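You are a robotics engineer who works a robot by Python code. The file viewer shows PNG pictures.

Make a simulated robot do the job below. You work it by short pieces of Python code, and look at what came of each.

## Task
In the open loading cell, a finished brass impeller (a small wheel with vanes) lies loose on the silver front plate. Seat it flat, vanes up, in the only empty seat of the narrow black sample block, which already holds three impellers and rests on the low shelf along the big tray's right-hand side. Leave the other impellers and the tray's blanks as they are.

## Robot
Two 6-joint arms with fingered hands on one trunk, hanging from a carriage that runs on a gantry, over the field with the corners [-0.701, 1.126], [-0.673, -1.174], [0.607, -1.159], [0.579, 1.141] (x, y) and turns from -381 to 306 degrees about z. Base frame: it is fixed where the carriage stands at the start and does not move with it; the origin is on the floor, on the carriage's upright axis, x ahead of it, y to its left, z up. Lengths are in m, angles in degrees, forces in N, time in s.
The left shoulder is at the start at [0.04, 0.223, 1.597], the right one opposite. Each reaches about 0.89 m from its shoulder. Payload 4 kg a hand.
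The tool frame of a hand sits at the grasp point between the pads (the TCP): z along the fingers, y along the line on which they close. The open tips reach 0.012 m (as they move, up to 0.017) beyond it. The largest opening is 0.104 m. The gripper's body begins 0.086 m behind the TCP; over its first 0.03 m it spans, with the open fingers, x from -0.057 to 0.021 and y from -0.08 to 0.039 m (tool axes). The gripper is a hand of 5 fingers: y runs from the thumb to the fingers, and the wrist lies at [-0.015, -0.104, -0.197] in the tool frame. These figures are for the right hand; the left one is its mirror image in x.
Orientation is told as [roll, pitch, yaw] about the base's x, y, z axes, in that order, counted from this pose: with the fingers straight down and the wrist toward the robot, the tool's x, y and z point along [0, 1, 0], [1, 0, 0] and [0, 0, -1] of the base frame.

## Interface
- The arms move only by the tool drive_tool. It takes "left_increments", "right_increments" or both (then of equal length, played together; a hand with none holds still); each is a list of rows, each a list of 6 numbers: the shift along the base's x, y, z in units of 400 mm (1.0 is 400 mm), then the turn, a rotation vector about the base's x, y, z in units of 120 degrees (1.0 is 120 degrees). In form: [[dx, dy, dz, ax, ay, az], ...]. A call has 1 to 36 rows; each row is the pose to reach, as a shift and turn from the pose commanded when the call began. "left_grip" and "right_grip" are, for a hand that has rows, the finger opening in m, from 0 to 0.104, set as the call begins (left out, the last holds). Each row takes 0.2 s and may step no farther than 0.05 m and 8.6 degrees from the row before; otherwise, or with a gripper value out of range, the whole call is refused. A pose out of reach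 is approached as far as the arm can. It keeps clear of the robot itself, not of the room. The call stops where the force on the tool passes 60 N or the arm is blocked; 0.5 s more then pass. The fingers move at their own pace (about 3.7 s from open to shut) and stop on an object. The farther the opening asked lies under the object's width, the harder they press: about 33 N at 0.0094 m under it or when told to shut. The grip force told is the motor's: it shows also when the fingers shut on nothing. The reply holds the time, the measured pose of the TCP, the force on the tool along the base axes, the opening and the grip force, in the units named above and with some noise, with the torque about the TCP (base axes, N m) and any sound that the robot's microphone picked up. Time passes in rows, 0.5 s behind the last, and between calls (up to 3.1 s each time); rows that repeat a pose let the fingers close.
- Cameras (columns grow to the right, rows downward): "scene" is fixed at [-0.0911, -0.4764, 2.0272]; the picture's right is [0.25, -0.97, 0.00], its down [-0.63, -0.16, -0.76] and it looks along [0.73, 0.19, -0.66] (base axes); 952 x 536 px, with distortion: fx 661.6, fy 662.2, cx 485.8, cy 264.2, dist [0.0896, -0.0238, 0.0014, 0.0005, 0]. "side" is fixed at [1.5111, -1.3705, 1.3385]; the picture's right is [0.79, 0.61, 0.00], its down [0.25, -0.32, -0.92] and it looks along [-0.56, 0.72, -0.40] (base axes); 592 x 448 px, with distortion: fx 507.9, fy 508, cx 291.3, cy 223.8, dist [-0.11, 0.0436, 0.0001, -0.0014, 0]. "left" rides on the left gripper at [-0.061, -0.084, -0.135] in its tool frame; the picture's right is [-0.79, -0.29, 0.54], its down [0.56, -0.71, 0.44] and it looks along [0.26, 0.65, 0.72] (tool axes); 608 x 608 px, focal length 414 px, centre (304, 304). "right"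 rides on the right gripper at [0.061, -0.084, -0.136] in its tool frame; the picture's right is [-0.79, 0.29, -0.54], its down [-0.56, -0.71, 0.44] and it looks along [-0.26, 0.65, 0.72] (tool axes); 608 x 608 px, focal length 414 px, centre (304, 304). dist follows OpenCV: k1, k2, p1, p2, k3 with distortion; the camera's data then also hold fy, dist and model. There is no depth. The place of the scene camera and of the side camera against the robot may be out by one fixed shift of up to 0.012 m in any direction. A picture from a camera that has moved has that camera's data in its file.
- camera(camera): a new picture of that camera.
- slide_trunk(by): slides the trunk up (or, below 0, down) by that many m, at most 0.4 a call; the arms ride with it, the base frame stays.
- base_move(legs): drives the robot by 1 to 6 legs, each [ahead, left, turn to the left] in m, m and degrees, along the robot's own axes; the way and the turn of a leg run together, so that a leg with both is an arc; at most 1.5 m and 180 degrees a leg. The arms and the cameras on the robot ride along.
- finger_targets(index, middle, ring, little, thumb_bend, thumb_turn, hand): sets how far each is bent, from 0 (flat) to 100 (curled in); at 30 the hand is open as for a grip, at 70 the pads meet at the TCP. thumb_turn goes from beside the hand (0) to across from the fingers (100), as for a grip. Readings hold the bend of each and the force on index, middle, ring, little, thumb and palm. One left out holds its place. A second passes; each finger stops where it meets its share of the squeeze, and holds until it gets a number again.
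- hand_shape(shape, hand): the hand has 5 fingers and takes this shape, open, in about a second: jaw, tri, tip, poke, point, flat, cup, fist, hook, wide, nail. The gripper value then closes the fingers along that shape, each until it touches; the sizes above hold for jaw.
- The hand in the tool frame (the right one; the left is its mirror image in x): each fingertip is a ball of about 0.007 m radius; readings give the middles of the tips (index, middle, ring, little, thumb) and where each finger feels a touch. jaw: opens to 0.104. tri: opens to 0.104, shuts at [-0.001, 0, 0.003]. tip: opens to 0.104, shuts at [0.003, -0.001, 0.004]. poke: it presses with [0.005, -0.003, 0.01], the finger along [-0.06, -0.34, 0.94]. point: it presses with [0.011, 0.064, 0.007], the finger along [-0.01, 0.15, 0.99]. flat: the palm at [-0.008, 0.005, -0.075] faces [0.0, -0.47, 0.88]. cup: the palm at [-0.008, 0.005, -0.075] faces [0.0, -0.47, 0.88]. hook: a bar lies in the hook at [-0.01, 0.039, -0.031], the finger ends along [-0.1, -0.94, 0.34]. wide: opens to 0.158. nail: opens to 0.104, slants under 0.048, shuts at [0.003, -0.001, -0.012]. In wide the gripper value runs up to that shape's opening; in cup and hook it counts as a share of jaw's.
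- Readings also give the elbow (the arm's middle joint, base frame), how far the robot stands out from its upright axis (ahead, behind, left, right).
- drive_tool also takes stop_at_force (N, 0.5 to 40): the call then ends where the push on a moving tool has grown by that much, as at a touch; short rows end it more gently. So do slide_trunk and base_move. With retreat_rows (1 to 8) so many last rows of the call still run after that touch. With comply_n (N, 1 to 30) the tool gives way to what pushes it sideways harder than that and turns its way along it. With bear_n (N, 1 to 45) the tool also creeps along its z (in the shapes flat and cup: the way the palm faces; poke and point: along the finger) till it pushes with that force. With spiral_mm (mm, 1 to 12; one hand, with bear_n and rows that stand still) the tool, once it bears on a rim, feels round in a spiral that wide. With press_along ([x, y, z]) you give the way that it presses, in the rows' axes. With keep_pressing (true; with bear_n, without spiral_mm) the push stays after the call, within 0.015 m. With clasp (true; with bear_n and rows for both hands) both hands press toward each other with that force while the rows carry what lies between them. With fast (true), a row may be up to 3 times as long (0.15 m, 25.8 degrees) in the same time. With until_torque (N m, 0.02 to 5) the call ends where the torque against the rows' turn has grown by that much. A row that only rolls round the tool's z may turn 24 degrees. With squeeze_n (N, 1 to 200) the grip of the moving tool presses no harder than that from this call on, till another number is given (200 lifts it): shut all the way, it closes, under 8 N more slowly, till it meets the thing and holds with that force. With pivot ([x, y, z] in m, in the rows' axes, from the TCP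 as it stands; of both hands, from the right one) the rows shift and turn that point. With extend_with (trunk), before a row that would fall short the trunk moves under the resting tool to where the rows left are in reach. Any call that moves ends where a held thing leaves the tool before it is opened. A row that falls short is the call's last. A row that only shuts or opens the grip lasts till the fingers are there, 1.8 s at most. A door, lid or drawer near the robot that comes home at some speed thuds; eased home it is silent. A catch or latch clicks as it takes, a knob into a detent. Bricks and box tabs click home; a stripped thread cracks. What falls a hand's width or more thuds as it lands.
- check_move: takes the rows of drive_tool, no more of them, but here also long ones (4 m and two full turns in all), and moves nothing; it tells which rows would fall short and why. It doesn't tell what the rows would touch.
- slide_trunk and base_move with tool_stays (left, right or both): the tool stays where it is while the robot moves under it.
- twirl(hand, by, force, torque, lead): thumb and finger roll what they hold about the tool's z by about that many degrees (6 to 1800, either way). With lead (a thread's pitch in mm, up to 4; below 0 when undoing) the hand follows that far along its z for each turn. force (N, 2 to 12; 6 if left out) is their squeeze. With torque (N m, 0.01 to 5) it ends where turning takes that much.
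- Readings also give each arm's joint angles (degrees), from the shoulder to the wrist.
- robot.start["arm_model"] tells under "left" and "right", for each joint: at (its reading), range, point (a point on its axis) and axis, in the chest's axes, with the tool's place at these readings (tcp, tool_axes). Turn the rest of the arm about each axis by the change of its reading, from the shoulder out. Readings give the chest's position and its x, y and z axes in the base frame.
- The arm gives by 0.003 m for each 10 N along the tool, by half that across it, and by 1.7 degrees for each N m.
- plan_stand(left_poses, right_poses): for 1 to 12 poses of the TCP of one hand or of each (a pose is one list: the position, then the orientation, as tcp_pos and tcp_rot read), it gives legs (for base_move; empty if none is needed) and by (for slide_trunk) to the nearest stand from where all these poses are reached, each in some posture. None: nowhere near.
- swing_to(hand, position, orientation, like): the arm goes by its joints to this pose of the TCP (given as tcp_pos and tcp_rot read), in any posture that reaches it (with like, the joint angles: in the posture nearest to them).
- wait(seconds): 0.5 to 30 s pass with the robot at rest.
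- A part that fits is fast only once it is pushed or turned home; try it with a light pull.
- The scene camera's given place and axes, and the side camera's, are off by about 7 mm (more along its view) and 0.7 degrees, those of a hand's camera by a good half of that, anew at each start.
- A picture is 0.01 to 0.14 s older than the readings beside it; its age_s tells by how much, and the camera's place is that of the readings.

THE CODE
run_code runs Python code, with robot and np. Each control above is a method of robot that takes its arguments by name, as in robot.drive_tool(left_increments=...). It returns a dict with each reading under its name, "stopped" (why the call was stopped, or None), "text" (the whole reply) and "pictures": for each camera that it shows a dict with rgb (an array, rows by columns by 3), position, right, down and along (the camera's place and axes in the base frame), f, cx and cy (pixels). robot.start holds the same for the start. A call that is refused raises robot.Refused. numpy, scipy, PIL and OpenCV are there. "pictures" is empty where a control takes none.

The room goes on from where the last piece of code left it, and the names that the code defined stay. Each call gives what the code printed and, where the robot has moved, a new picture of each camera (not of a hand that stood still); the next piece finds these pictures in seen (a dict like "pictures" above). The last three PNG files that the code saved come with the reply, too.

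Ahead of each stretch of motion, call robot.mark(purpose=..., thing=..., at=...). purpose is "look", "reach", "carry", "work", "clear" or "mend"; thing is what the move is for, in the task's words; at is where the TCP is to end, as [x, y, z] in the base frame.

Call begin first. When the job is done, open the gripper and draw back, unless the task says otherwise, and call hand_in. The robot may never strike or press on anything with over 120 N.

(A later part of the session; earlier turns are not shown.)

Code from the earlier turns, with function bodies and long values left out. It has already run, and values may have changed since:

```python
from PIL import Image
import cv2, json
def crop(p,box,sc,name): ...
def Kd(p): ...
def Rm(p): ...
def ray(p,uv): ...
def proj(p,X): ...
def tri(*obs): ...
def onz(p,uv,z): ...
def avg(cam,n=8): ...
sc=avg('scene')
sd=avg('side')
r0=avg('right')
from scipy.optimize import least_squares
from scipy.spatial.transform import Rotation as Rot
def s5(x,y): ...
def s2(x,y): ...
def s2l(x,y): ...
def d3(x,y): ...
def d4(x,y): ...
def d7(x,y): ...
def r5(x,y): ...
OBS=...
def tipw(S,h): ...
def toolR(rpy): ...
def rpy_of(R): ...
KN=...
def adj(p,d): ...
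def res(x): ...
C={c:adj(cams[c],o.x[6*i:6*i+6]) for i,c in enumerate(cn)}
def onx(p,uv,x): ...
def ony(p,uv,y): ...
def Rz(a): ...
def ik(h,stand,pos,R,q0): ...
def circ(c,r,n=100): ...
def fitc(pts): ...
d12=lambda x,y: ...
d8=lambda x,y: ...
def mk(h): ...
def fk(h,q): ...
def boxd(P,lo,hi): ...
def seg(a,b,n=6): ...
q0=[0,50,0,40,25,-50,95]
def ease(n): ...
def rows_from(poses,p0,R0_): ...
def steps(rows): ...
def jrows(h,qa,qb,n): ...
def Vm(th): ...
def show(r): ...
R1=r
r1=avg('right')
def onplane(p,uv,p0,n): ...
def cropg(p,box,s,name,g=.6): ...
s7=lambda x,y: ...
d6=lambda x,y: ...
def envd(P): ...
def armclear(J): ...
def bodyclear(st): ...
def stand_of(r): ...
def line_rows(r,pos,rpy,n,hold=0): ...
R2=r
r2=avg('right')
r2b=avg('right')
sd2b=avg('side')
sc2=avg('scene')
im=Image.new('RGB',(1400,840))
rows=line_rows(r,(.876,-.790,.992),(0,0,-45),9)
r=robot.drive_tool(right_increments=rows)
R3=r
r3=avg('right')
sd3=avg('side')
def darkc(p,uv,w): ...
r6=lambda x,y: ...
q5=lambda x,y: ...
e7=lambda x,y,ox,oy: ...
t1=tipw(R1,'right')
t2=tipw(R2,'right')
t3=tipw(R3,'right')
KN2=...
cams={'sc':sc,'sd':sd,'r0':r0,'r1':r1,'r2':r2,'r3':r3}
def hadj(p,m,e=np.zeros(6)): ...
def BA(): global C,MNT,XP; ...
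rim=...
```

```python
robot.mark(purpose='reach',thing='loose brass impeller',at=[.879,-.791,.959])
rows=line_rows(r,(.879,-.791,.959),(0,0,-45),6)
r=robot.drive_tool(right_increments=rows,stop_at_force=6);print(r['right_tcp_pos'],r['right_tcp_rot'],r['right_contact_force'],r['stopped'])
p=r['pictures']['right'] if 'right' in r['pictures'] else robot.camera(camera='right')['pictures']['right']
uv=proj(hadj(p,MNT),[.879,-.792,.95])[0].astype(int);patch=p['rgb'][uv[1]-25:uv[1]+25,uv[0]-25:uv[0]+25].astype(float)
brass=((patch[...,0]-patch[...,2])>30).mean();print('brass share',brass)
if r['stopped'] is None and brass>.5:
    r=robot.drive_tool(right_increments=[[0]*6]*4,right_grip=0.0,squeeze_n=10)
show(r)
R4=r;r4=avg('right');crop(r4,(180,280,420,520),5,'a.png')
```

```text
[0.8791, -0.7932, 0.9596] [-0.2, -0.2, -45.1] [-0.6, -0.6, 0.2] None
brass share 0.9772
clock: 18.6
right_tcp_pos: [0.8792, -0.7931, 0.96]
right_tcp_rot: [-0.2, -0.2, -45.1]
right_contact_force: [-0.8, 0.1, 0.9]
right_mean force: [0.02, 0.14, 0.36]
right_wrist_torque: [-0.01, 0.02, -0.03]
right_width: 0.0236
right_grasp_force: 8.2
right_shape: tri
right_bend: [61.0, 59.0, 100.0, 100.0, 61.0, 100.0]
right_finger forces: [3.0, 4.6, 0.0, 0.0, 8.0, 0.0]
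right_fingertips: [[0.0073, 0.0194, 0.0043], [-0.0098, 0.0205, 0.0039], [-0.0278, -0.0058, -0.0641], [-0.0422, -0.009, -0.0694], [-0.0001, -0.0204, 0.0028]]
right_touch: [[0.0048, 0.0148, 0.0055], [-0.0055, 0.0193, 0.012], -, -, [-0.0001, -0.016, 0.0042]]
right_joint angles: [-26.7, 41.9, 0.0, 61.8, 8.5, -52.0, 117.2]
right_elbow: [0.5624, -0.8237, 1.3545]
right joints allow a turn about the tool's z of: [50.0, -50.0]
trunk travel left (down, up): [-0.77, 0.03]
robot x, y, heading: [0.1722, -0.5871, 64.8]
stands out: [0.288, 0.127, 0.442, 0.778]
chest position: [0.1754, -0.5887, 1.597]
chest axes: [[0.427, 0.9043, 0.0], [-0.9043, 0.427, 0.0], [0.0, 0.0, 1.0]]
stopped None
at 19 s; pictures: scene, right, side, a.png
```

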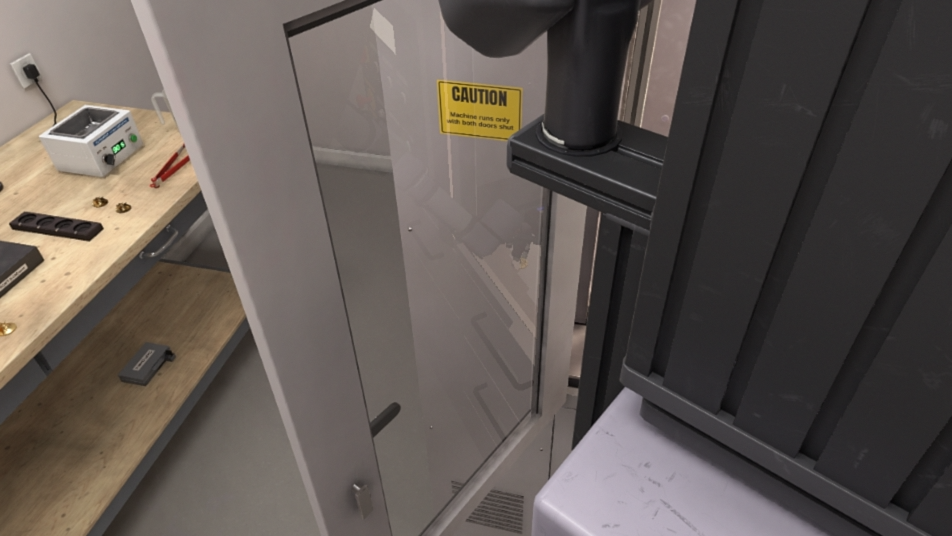

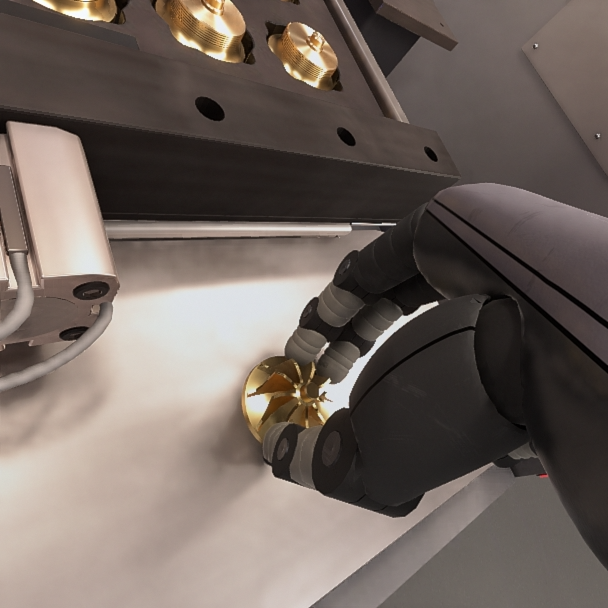

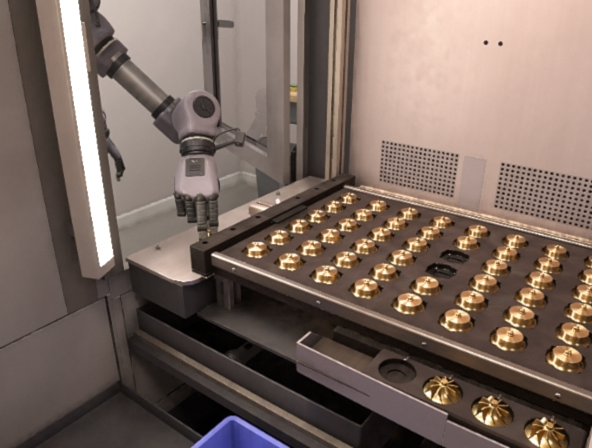

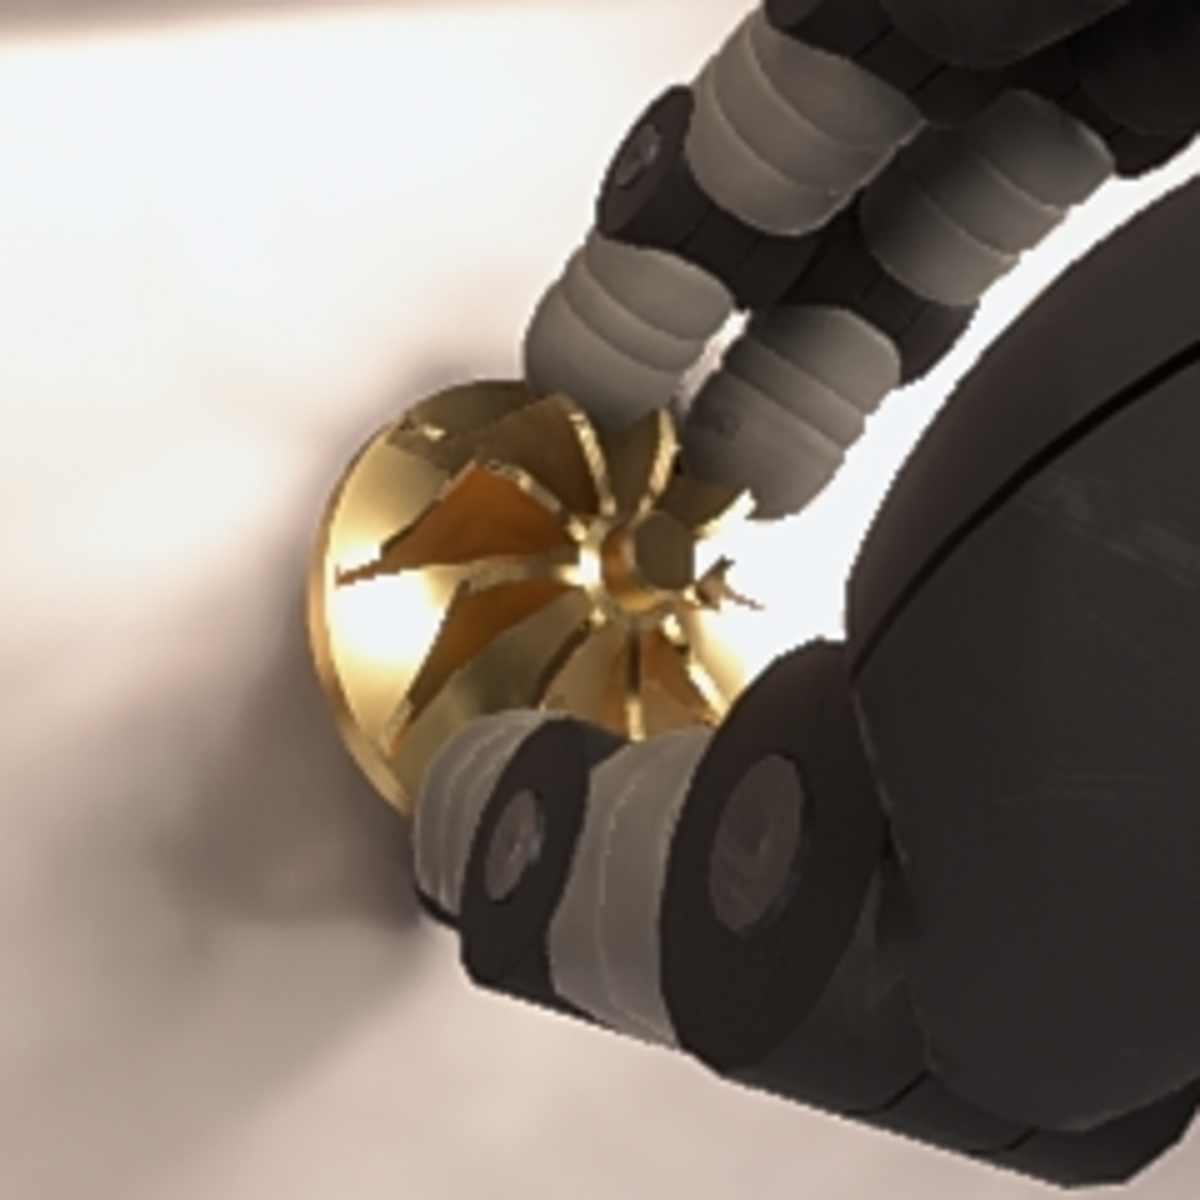

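```python
def leg_to(st0,st1):
    th=st1[2]-st0[2];d=Rz(-st0[2])[:2,:2]@(np.array(st1[:2])-st0[:2]);return np.r_[np.linalg.solve(Vm(th),d),th]
def sweep(st0,legs,q):
    J=fk('right',q)[2];m=[];st=st0
    for lg in legs:
        for s in np.linspace(0,1,15):
            xy=np.array(st[:2])+Rz(st[2])[:2,:2]@Vm(lg[2]*s)@lg[:2]*s;h=st[2]+lg[2]*s;c=np.r_[xy,st[3]]
            m.append((armclear(J@Rz(h).T+c)[0],bodyclear((*xy,h,st[3]))))
        st=(*xy,h,st[3])
    return np.min(m,0)
st0=stand_of(r)
for ST2 in[(.495,-.667,70,1.597),(.495,-.667,73,1.597),(.49,-.662,66,1.597)]:
  lg=leg_to(st0,ST2);print(ST2,lg)
  for zt,z in((1.597,1.04),(1.55,1.0),(1.55,.981),(1.53,.981)):
    q,e,J=ik('right',ST2[:3]+(zt,),(1.333,-.939,z),toolR([0,0,-40]),q0);print('   place',zt,z,q.round(),round(e,1),armclear(J))
  for x,y in[(1.333,-.939),(1.333,-.89),(1.35,-.89),(1.333,-.85),(1.35,-.85),(1.365,-.85)]:
    q,e,J=ik('right',ST2,(x,y,1.055),toolR([0,0,-40]),q0);p=Rz(st0[2])@fk('right',q)[0]+[st0[0],st0[1],st0[3]]
    print('  ',x,y,q.round(),round(e,1),sweep(st0,[lg],q),p)
```

```text
(0.495, -0.667, 70, 1.597) [ 0.0508 -0.3252  5.2761]
   place 1.597 1.04 [-17.  54.   0.  29.  39. -32.  82.] 0.0 (0.081, 'pillar', 10)
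   place 1.55 1.0 [-22.  56.   0.  34.  40. -34.  87.] 0.0 (0.065, 'pillar', 10)
   place 1.55 0.981 [ -7.  52.   0.  17.  37. -29.  75.] 3.5 (0.108, 'pillar', 7)
   place 1.53 0.981 [-23.  56.   0.  35.  40. -34.  88.] 0.0 (0.064, 'pillar', 10)
   1.333 -0.939 [-27.  57.   0.  39.  41. -35.  91.] 0.0 [0.004 0.048] [ 0.9848 -0.9366  1.055 ]
   1.333 -0.89 [-27.  58.   0.  47.  35. -41.  98.] 0.0 [0.005 0.048] [ 0.9893 -0.8878  1.055 ]
   1.35 -0.89 [-15.  56.   0.  35.  35. -40.  87.] 0.0 [0.041 0.048] [ 1.0063 -0.8894  1.055 ]
   1.333 -0.85 [-24.  57.   0.  50.  31. -46. 100.] 0.0 [0.015 0.048] [ 0.993 -0.848  1.055]
   1.35 -0.85 [-14.  55.   0.  40.  30. -45.  92.] 0.0 [0.045 0.048] [ 1.0099 -0.8495  1.055 ]
   1.365 -0.85 [  3.  53.   0.  22.  27. -40.  79.] 0.0 [0.102 0.048] [ 1.0249 -0.8509  1.055 ]
(0.495, -0.667, 73, 1.597) [ 0.0423 -0.3266  8.2761]
   place 1.597 1.04 [-21.  54.   0.  27.  44. -30.  82.] 0.0 (0.092, 'pillar', 10)
   place 1.55 1.0 [-28.  56.   0.  33.  44. -31.  88.] 0.0 (0.075, 'pillar', 10)
   place 1.55 0.981 [-13.  52.   0.  18.  43. -27.  76.] 4.5 (0.11, 'tray', 21)
   place 1.53 0.981 [-28.  56.   0.  34.  44. -31.  89.] 0.0 (0.073, 'pillar', 10)
   1.333 -0.939 [-33.  57.   0.  38.  45. -32.  93.] 0.0 [-0.018  0.049] [ 0.9655 -0.9785  1.055 ]
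   1.333 -0.89 [-34.  59.   0.  47.  39. -38. 102.] 0.0 [-0.001  0.049] [ 0.9726 -0.93    1.055 ]
   1.35 -0.89 [-22.  57.   0.  35.  40. -37.  90.] 0.0 [0.03  0.049] [ 0.9894 -0.9324  1.055 ]
   1.333 -0.85 [-32.  59.   0.  51.  35. -43. 105.] 0.0 [0.007 0.049] [ 0.9783 -0.8904  1.055 ]
   1.35 -0.85 [-21.  57.   0.  41.  35. -42.  95.] 0.0 [0.034 0.049] [ 0.9952 -0.8929  1.055 ]
   1.365 -0.85 [ -6.  54.   0.  25.  33. -39.  82.] 0.0 [0.073 0.049] [ 1.01  -0.895  1.055]
(0.49, -0.662, 66, 1.597) [ 0.0645 -0.3165  1.2761]
   place 1.597 1.04 [  1.  52.   0.  17.  32. -31.  72.] 1.7 (0.102, 'pillar', 7)
   place 1.55 1.0 [ -7.  54.   0.  26.  34. -35.  77.] 0.0 (0.082, 'pillar', 10)
   place 1.55 0.981 [  1.  51.   0.  16.  30. -30.  74.] 7.7 (0.101, 'pillar', 7)
   place 1.53 0.981 [ -8.  54.   0.  27.  34. -35.  78.] 0.0 (0.078, 'pillar', 10)
   1.333 -0.939 [-14.  55.   0.  33.  35. -37.  82.] 0.0 [0.03  0.045] [ 1.012  -0.8844  1.055 ]
   1.333 -0.89 [-14.  55.   0.  42.  29. -44.  90.] 0.0 [0.028 0.045] [ 1.0131 -0.8354  1.055 ]
   1.35 -0.89 [  2.  53.   0.  25.  27. -39.  77.] 0.0 [0.084 0.045] [ 1.0301 -0.8358  1.055 ]
   1.333 -0.85 [-11.  54.   0.  45.  25. -48.  92.] 0.0 [0.039 0.045] [ 1.014  -0.7954  1.055 ]
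   1.35 -0.85 [  1.  52.   0.  32.  22. -45.  83.] 0.0 [0.081 0.045] [ 1.031  -0.7958  1.055 ]
   1.365 -0.85 [ 15.  50.   0.  15.  18. -38.  75.] 5.0 [0.133 0.045] [ 1.0423 -0.7956  1.0573]
at 19 s; pictures: none, as the robot has not moved
```

```python
ST2=(.493,-.665,68.5,1.597);lg=leg_to(st0,ST2)
qc,e,J=ik('right',ST2,(1.342,-.895,1.052),toolR([0,0,-40]),q0);pc,Rc,_=fk('right',qc);pc=Rz(st0[2])@pc+[st0[0],st0[1],st0[3]];yawc=rpy_of(Rz(st0[2])@Rc)[2]
print(qc,sweep(st0,[lg],qc),pc,yawc)
def bez_rows(r,ctrl,rpy,n):
    p0=np.array(r['right_tcp_pos']);Ra=toolR(r['right_tcp_rot']);rv=Rot.from_matrix(toolR(rpy)@Ra.T).as_rotvec();a,b,c=[np.array(x)-p0 for x in ctrl]
    return [list(np.r_[(3*(1-s)**2*s*a+3*(1-s)*s*s*b+s**3*c)/.4,np.degrees(rv)*s*s/120].astype(float)) for s in ease(n)]
p0=np.array(r['right_tcp_pos'])
rows=bez_rows(r,[p0+[0,0,.09],p0+[.02,-.015,.095],pc],(0,0,yawc),16);print(steps(rows))
print(min(armclear(ik('right',st0,p0+np.array(w[:3])*.4,toolR([0,0,-45]),q0)[2]) for w in rows))
robot.mark(purpose='carry',thing='brass impeller',at=[1.333,-.939,.982])
r=robot.drive_tool(right_increments=rows);show(r)
R5=r;r5_=avg('right');sd5=avg('side');crop(r5_,(180,280,420,520),5,'a.png');u=proj(C['sd'],r['right_tcp_pos'])[0].astype(int);print(u);crop(sd5,(u[0]-45,u[1]-45,u[0]+45,u[1]+35),12,'b.png')
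```

```text
[-15.0229  55.216    0.      36.7358  32.7226 -40.147   87.954 ] [0.037 0.047] [ 1.0074 -0.8741  1.052 ] -43.77613923273863
(np.float64(0.020480687112011058), np.float64(0.16604464587527829))
(0.069, 'pillar', 17)
clock: 22.2
right_tcp_pos: [1.0056, -0.8747, 1.0532]
right_tcp_rot: [0.3, 0.3, -43.7]
right_contact_force: [0.7, -0.1, -0.4]
right_wrist_torque: [-0.02, -0.01, -0.02]
right_width: 0.0214
right_grasp_force: 9.9
right_shape: tri
right_bend: [60.0, 61.0, 100.0, 100.0, 62.0, 100.0]
right_finger forces: [4.6, 4.7, 0.1, 0.1, 8.2, 0.1]
right_fingertips: [[0.0073, 0.0194, 0.0043], [-0.009, 0.0189, 0.0048], [-0.0277, -0.0051, -0.066], [-0.0433, -0.0067, -0.0713], [-0.0002, -0.0188, 0.0024]]
right_touch: [[0.0044, 0.0153, 0.0033], [-0.0072, 0.0156, 0.0052], -, -, [-0.0009, -0.0143, 0.0034]]
right_joint angles: [-16.6, 55.6, 0.0, 38.2, 33.6, -40.1, 88.7]
right_elbow: [0.6395, -0.792, 1.4017]
right joints allow a turn about the tool's z of: [10.0, -30.0]
trunk travel left (down, up): [-0.77, 0.03]
robot x, y, heading: [0.1722, -0.5871, 64.8]
stands out: [0.288, 0.115, 0.442, 0.927]
chest position: [0.1753, -0.5887, 1.597]
chest axes: [[0.427, 0.9043, 0.0001], [-0.9043, 0.427, 0.0001], [0.0, -0.0001, 1.0]]
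stopped None
[224 216]
at 22 s; pictures: scene, right, side, a.png, b.png
```

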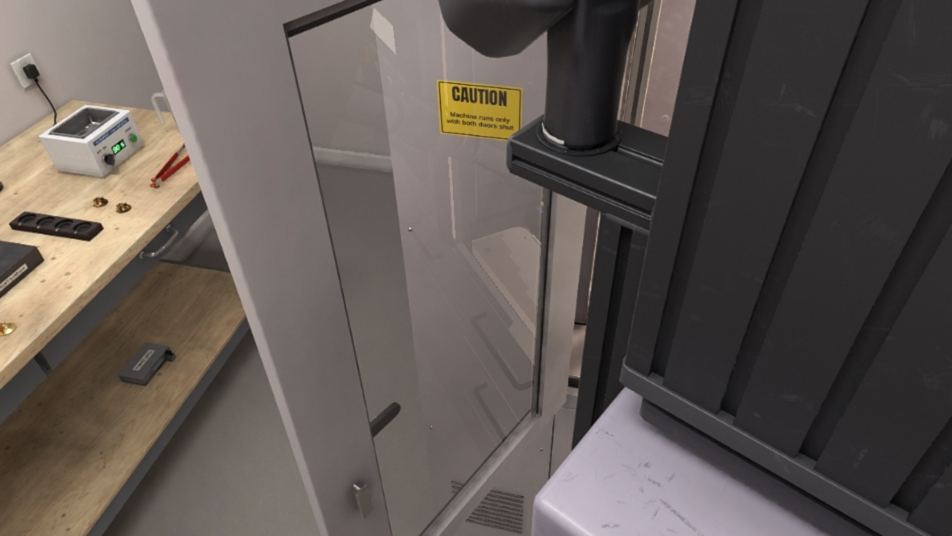

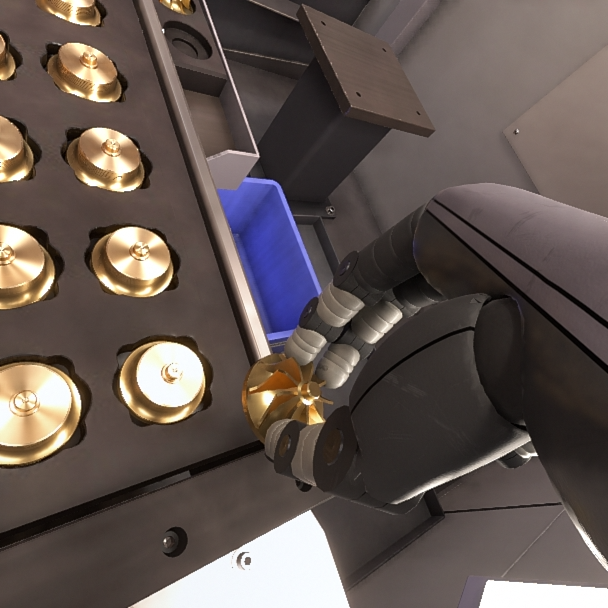

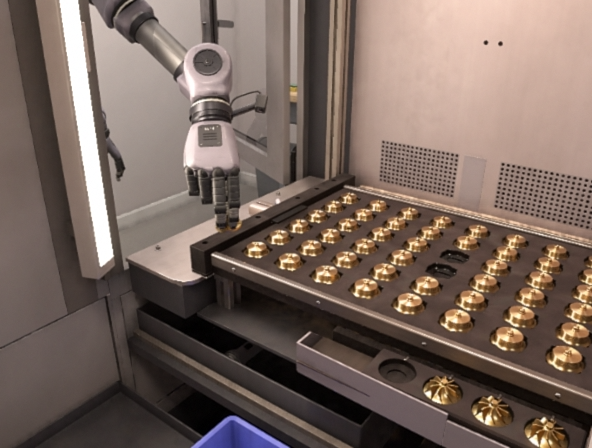

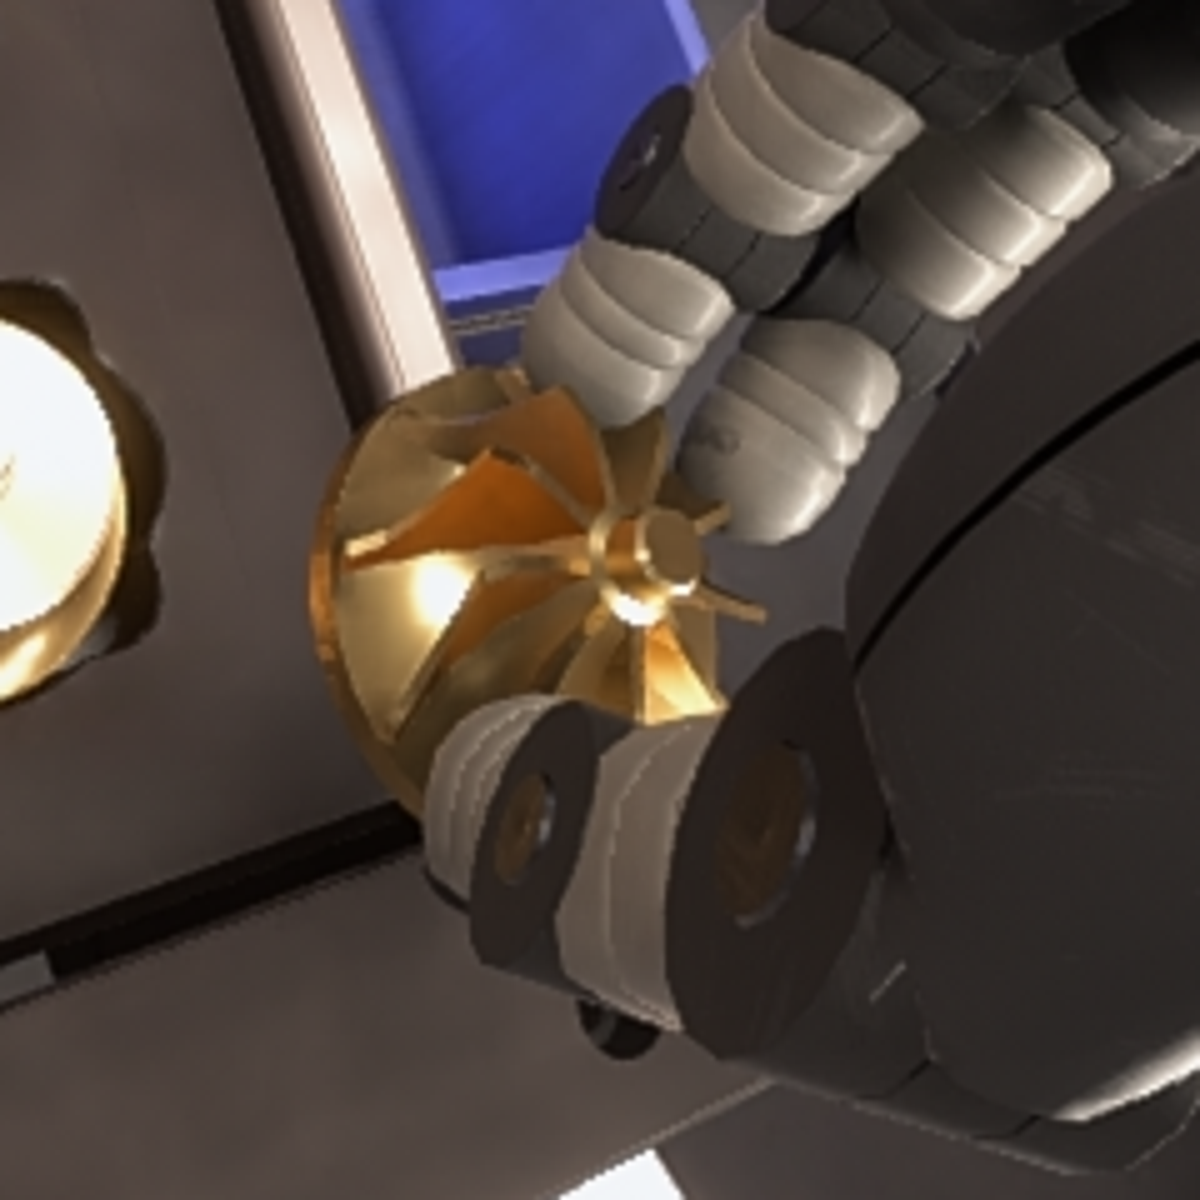

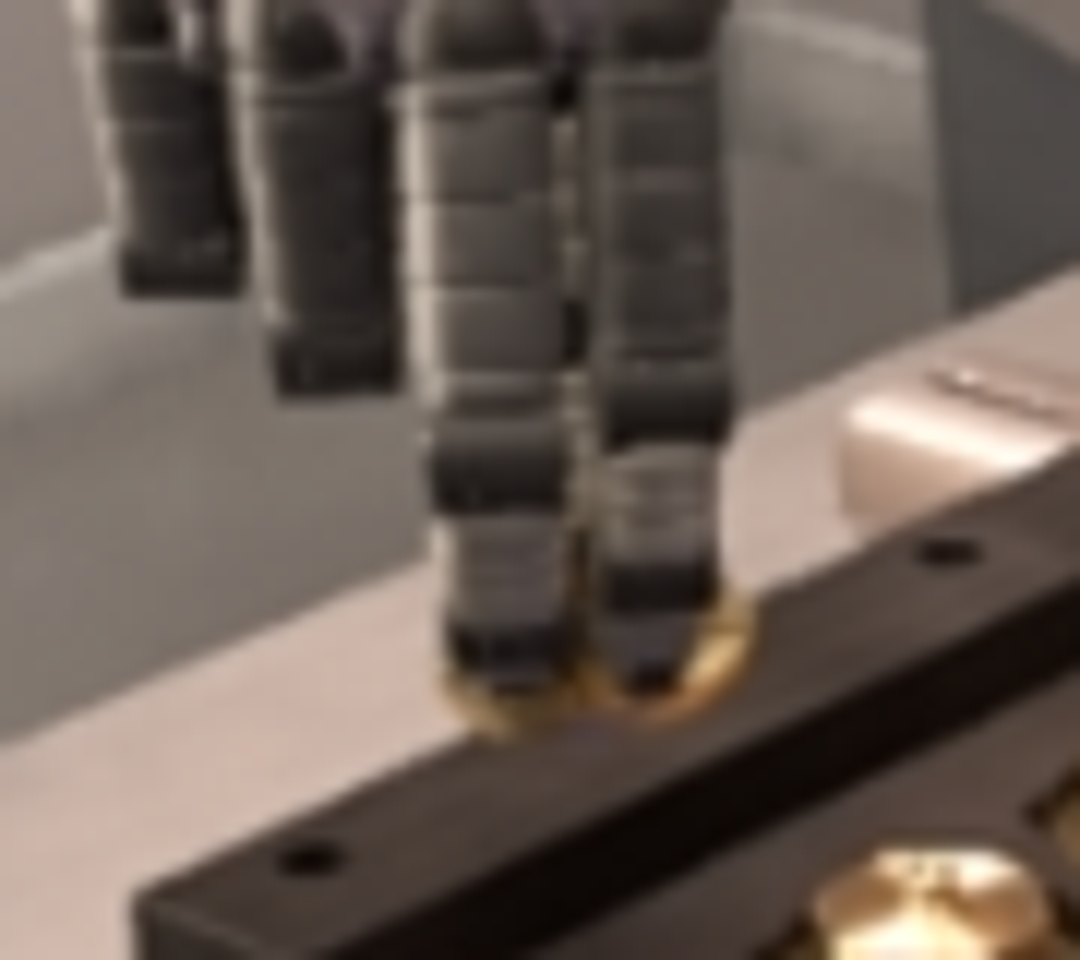

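```python
cropg(r5_,(230,340,340,450),11,'a.png',.8);cropg(r4,(230,340,340,450),11,'b.png',.8);cropg(r3,(200,360,310,470),11,'c.png',.8)
```

```text
at 22 s; pictures: a.png, b.png, c.png
```

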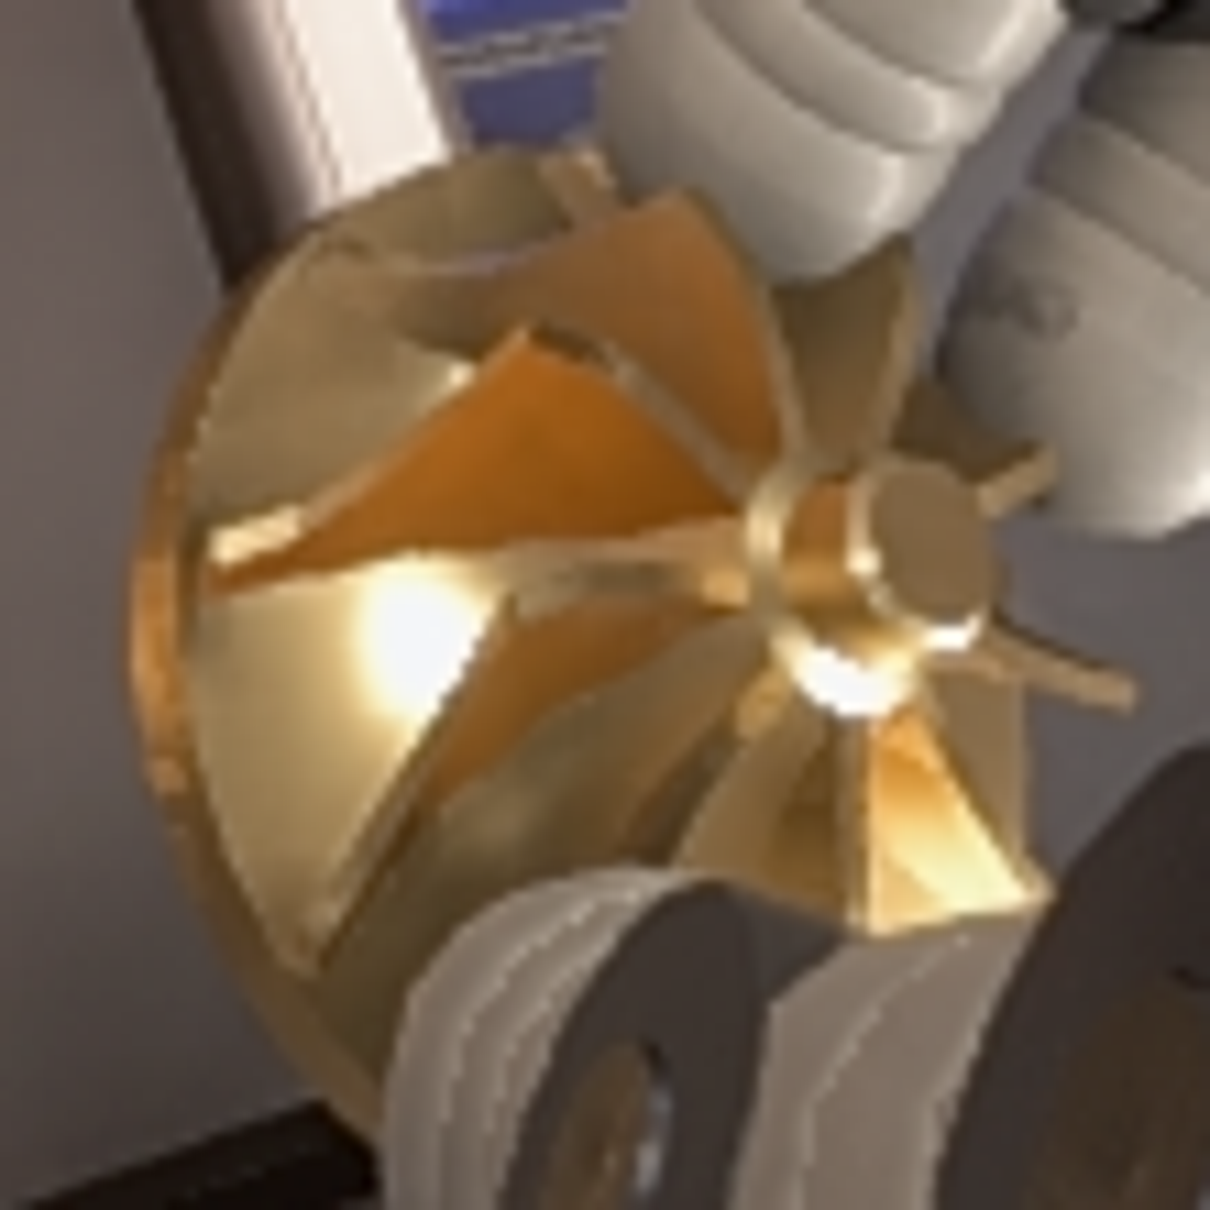

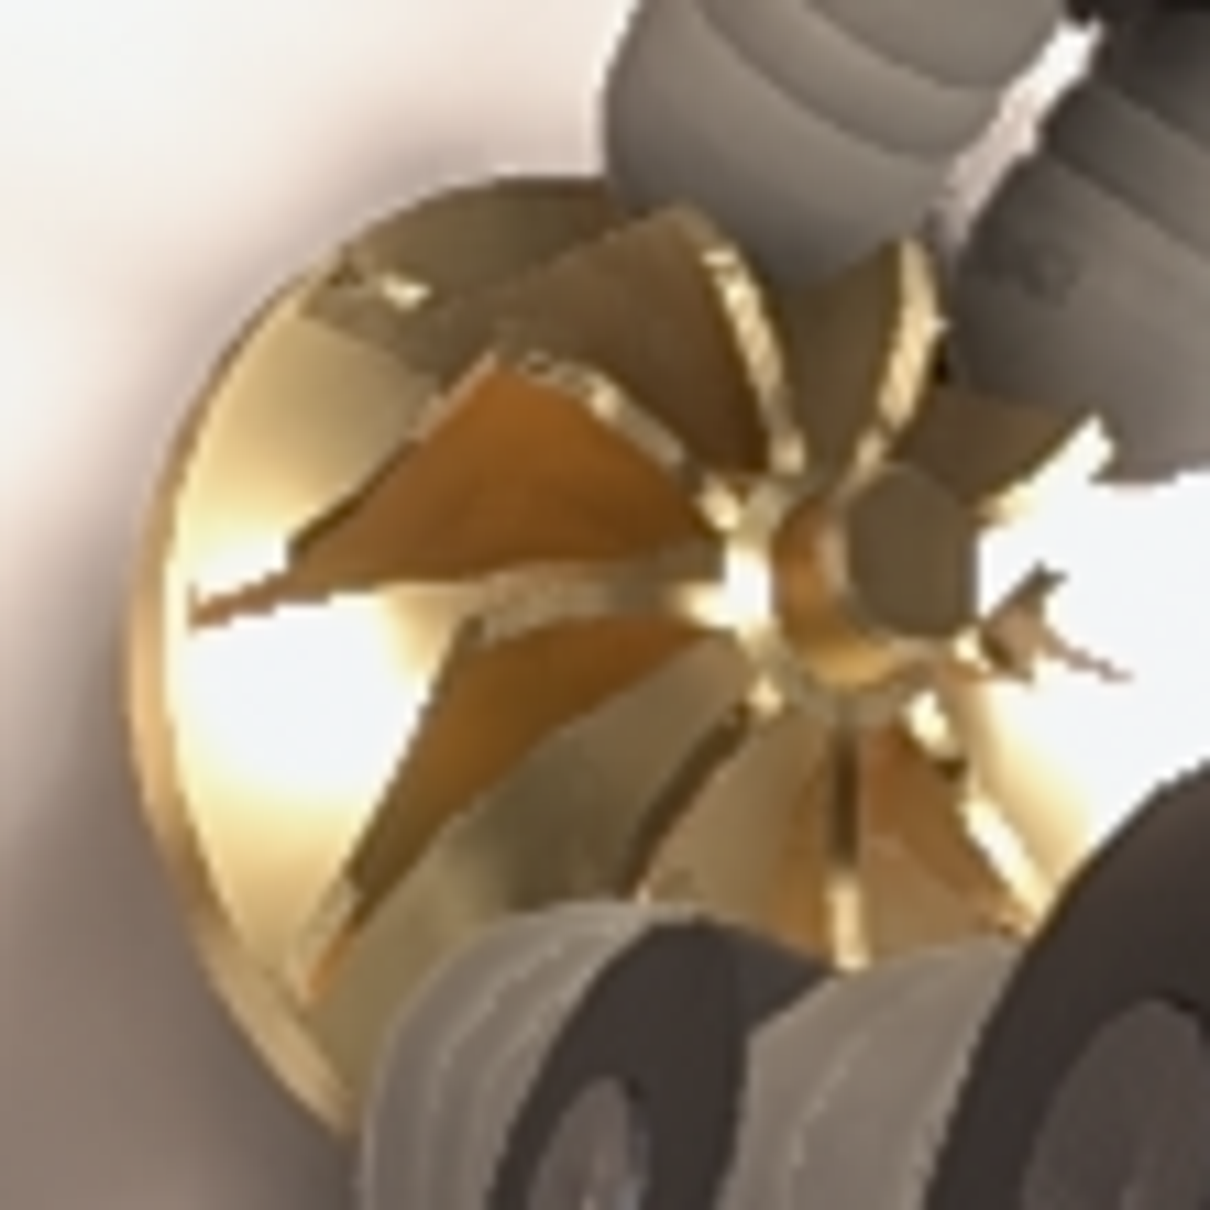

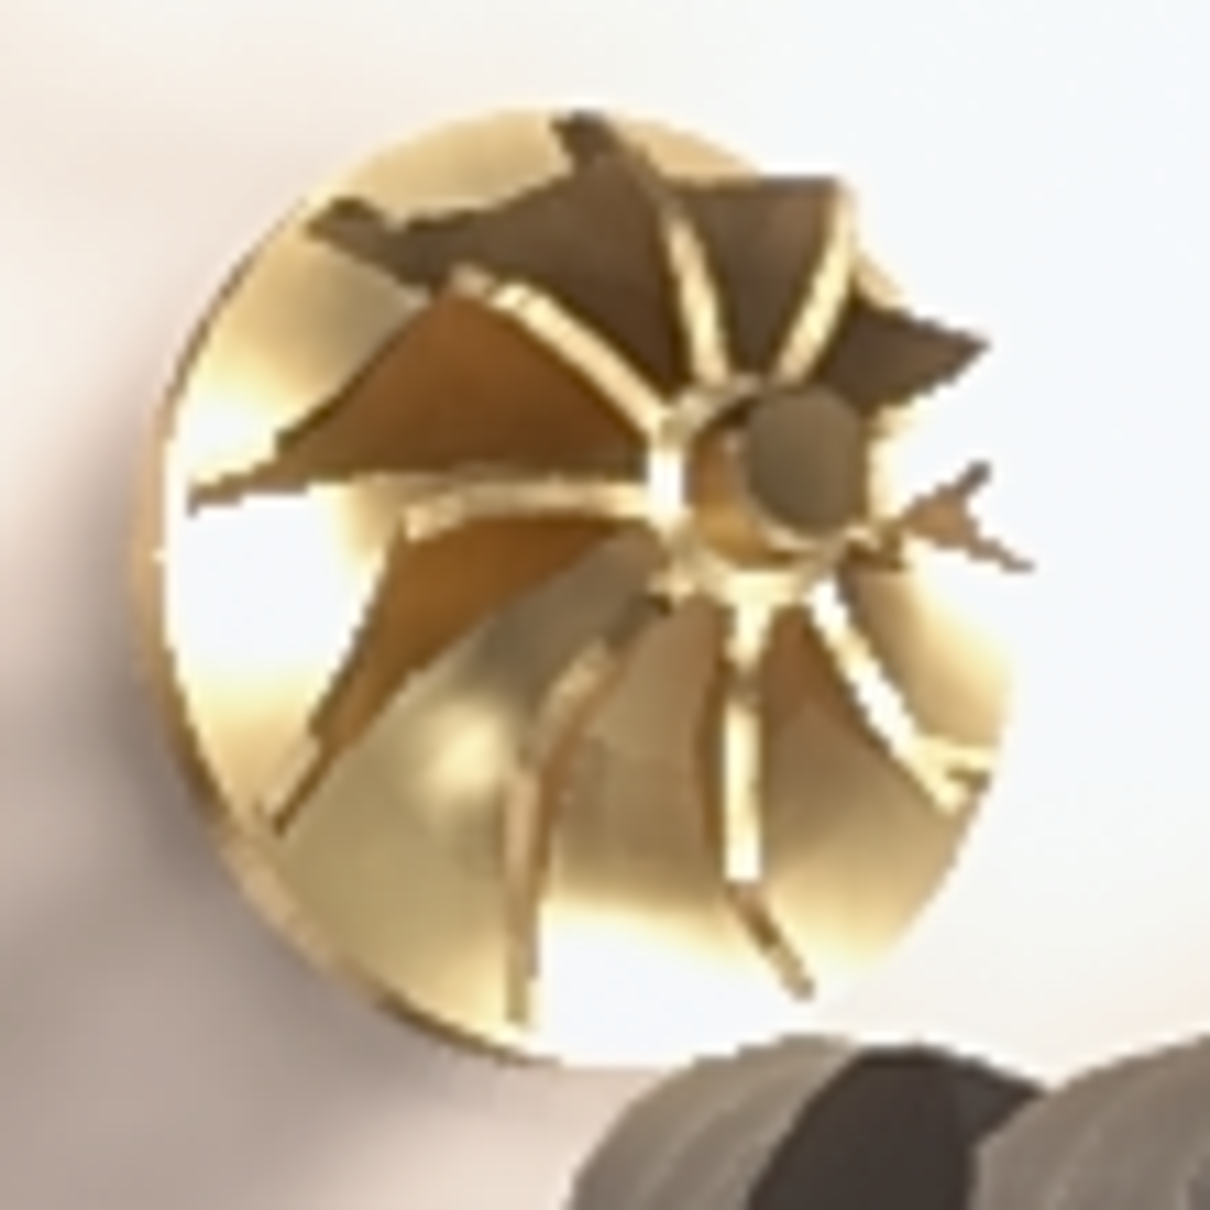

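```python
def px(o,s): return lambda x,y:np.array([o[0]+x/s-.5,o[1]+y/s-.5])
f3=px((200,360),11);f5=px((230,340),11)
D3=dict(f=f3,top={0:(460,275),1:(405,522),2:(522,775),3:(742,882),4:(955,800),5:(1030,560),6:(988,345),7:(843,182),8:(630,155)},bot={0:(192,508),1:(278,828),2:(520,1020),3:(805,992),8:(308,230)},nose=(803,457),
 rt=[(165,540),(175,420),(230,290),(400,140),(520,105),(700,140),(1012,680),(965,860),(880,970),(180,690),(225,810),(400,995)],rb=[(130,560),(150,710),(215,860),(330,985),(480,1060)])
D4=dict(f=f5,top={0:(497,355),1:(470,620),5:(1130,670),6:(1105,420),7:(905,243),8:(678,208)},bot={0:(192,622),1:(305,1000),8:(305,305)},nose=(912,552),rt=[(165,640),(180,490),(230,375),(420,200),(540,175),(180,780),(225,910),(330,1060)],rb=[(128,660),(140,790),(200,950),(280,1075),(145,500)])
D5=dict(f=f5,top={0:(533,330),1:(505,590),5:(1133,695),6:(1052,460),7:(905,238),8:(682,192)},bot={0:(205,595),1:(312,975),8:(310,255)},nose=(925,540),
 rt=[(190,520),(183,620),(197,730),(225,850),(270,945),(215,410),(255,310),(400,185),(480,152),(1022,700),(1025,800)],rb=[(130,640),(140,760),(190,895),(250,1010),(320,1100),(145,490),(175,400)])
def ires(cam,D,c,R,g):
    rt,zt,rb,zb,pb,zn,Rr,zr=g;f=D['f'];o=[]
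    W=lambda X:np.atleast_2d(X)@R.T+c
    for k,u in D['top'].items():a=k*2*np.pi/9;o+=list(proj(cam,W([rt*np.cos(a),rt*np.sin(a),zt]))[0]-f(*u))
    for k,u in D['bot'].items():a=k*2*np.pi/9+pb;o+=list(proj(cam,W([rb*np.cos(a),rb*np.sin(a),zb]))[0]-f(*u))
    o+=list(2*(proj(cam,W([0,0,zn]))[0]-f(*D['nose'])))
    for key,z in(('rt',zr),('rb',0)):
        for u in D[key]:
            c0=W([0,0,z])[0];o.append((np.linalg.norm(onplane(cam,f(*u),c0,R[:,2])-c0)-Rr)/.0003)
    return np.array(o)
o=least_squares(lambda x:ires(C['r3'],D3,np.r_[x[:2],.944],Rz(np.degrees(x[2])),x[3:]),[.879,-.792,.5,.0147,.0145,.019,.0025,.3,.02,.0203,.002],x_scale=[.001,.001,.05]+[.001]*4+[.05]+[.001]*3)
G=o.x[3:];print(o.x,np.std(o.fun));ph=o.x[2]
def ipose(p,D,rr):
    cam=hadj(p,MNT);t=np.array(rr['right_tcp_pos'])
    o=least_squares(lambda x:ires(cam,D,t+x[:3],Rot.from_rotvec(x[3:]).as_matrix()@Rz(np.degrees(ph)),G),[0,0,-.016,0,0,0],x_scale=[.001]*3+[.05]*3,loss='soft_l1')
    n=Rot.from_rotvec(o.x[3:]).as_matrix()[:,2];Rt=toolR(rr['right_tcp_rot'])
    print('base',t+o.x[:3],'axis',n,'tilt',np.degrees(np.arccos(n[2])),'tool',Rt.T@o.x[:3],Rt.T@n,'rms',np.std(o.fun));return Rt.T@o.x[:3],Rt.T@n
ipose(r4,D4,R4);cb,nb=ipose(r5_,D5,R5)
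```

```text
[ 0.8787 -0.7913  0.6935  0.015   0.0147  0.0193  0.0033  0.4801  0.0202  0.0204  0.0032] 0.6135385097246112
base [ 0.8808 -0.7915  0.9434] axis [ 0.0087 -0.0035  1.    ] tilt 0.5359434021890952 tool [ 0.0023 -0.0001  0.0166] [ 0.0002  0.0121 -0.9999] rms 0.8228352730015975
base [ 1.0089 -0.8721  1.0336] axis [-0.0392 -0.1385  0.9896] tilt 8.275009878356636 tool [0.0041 0.0007 0.0197] [-0.122   0.0621 -0.9906] rms 0.8607625292124333
at 22 s; pictures: none, as the robot has not moved
```

```python
st0=stand_of(r);ST2=(.492,-.662,68.5,1.597);lg=leg_to(st0,ST2);print(lg,sweep(st0,[lg],np.array(r['right_joint angles'])))
r=robot.base_move(legs=[[float(v) for v in lg]]);show(r)
R6=r;r6_=avg('right');sd6=avg('side');cropg(r6_,(230,340,340,450),11,'a.png',.8);u=proj(C['sd'],r['right_tcp_pos'])[0].astype(int);print(u);crop(sd6,(u[0]-45,u[1]-45,u[0]+45,u[1]+35),12,'b.png')
```

```text
[ 0.0584 -0.3198  3.7761] [0.033 0.044]
clock: 24.6
right_tcp_pos: [1.3429, -0.8981, 1.0517]
right_tcp_rot: [0.3, 0.2, -40.3]
right_contact_force: [0.0, -0.4, -1.2]
right_wrist_torque: [0.01, 0.02, -0.01]
right_width: 0.0235
right_grasp_force: 10.4
right_shape: tri
right_bend: [61.0, 62.0, 100.0, 100.0, 61.0, 100.0]
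right_finger forces: [5.1, 4.5, 0.1, 0.1, 8.7, 0.0]
right_fingertips: [[0.0073, 0.0194, 0.0043], [-0.0094, 0.0183, 0.0041], [-0.0277, -0.0051, -0.066], [-0.0433, -0.0067, -0.0713], [-0.0002, -0.0188, 0.0024]]
right_touch: [[0.0056, 0.0138, 0.0043], [-0.0069, 0.0147, 0.0053], -, -, [0.0002, -0.0139, 0.0024]]
right_joint angles: [-16.7, 55.6, 0.0, 38.3, 33.3, -40.1, 89.1]
right_elbow: [0.9689, -0.8381, 1.4025]
trunk travel left (down, up): [-0.77, 0.03]
robot x, y, heading: [0.4957, -0.663, 68.3]
stands out: [0.288, 0.115, 0.442, 0.926]
chest position: [0.4965, -0.6631, 1.5977]
chest axes: [[0.3715, 0.9284, 0.0], [-0.9284, 0.3715, 0.0], [0.0, 0.0, 1.0]]
stopped None
[428 296]
at 25 s; pictures: scene, right, left, side, a.png, b.png
```

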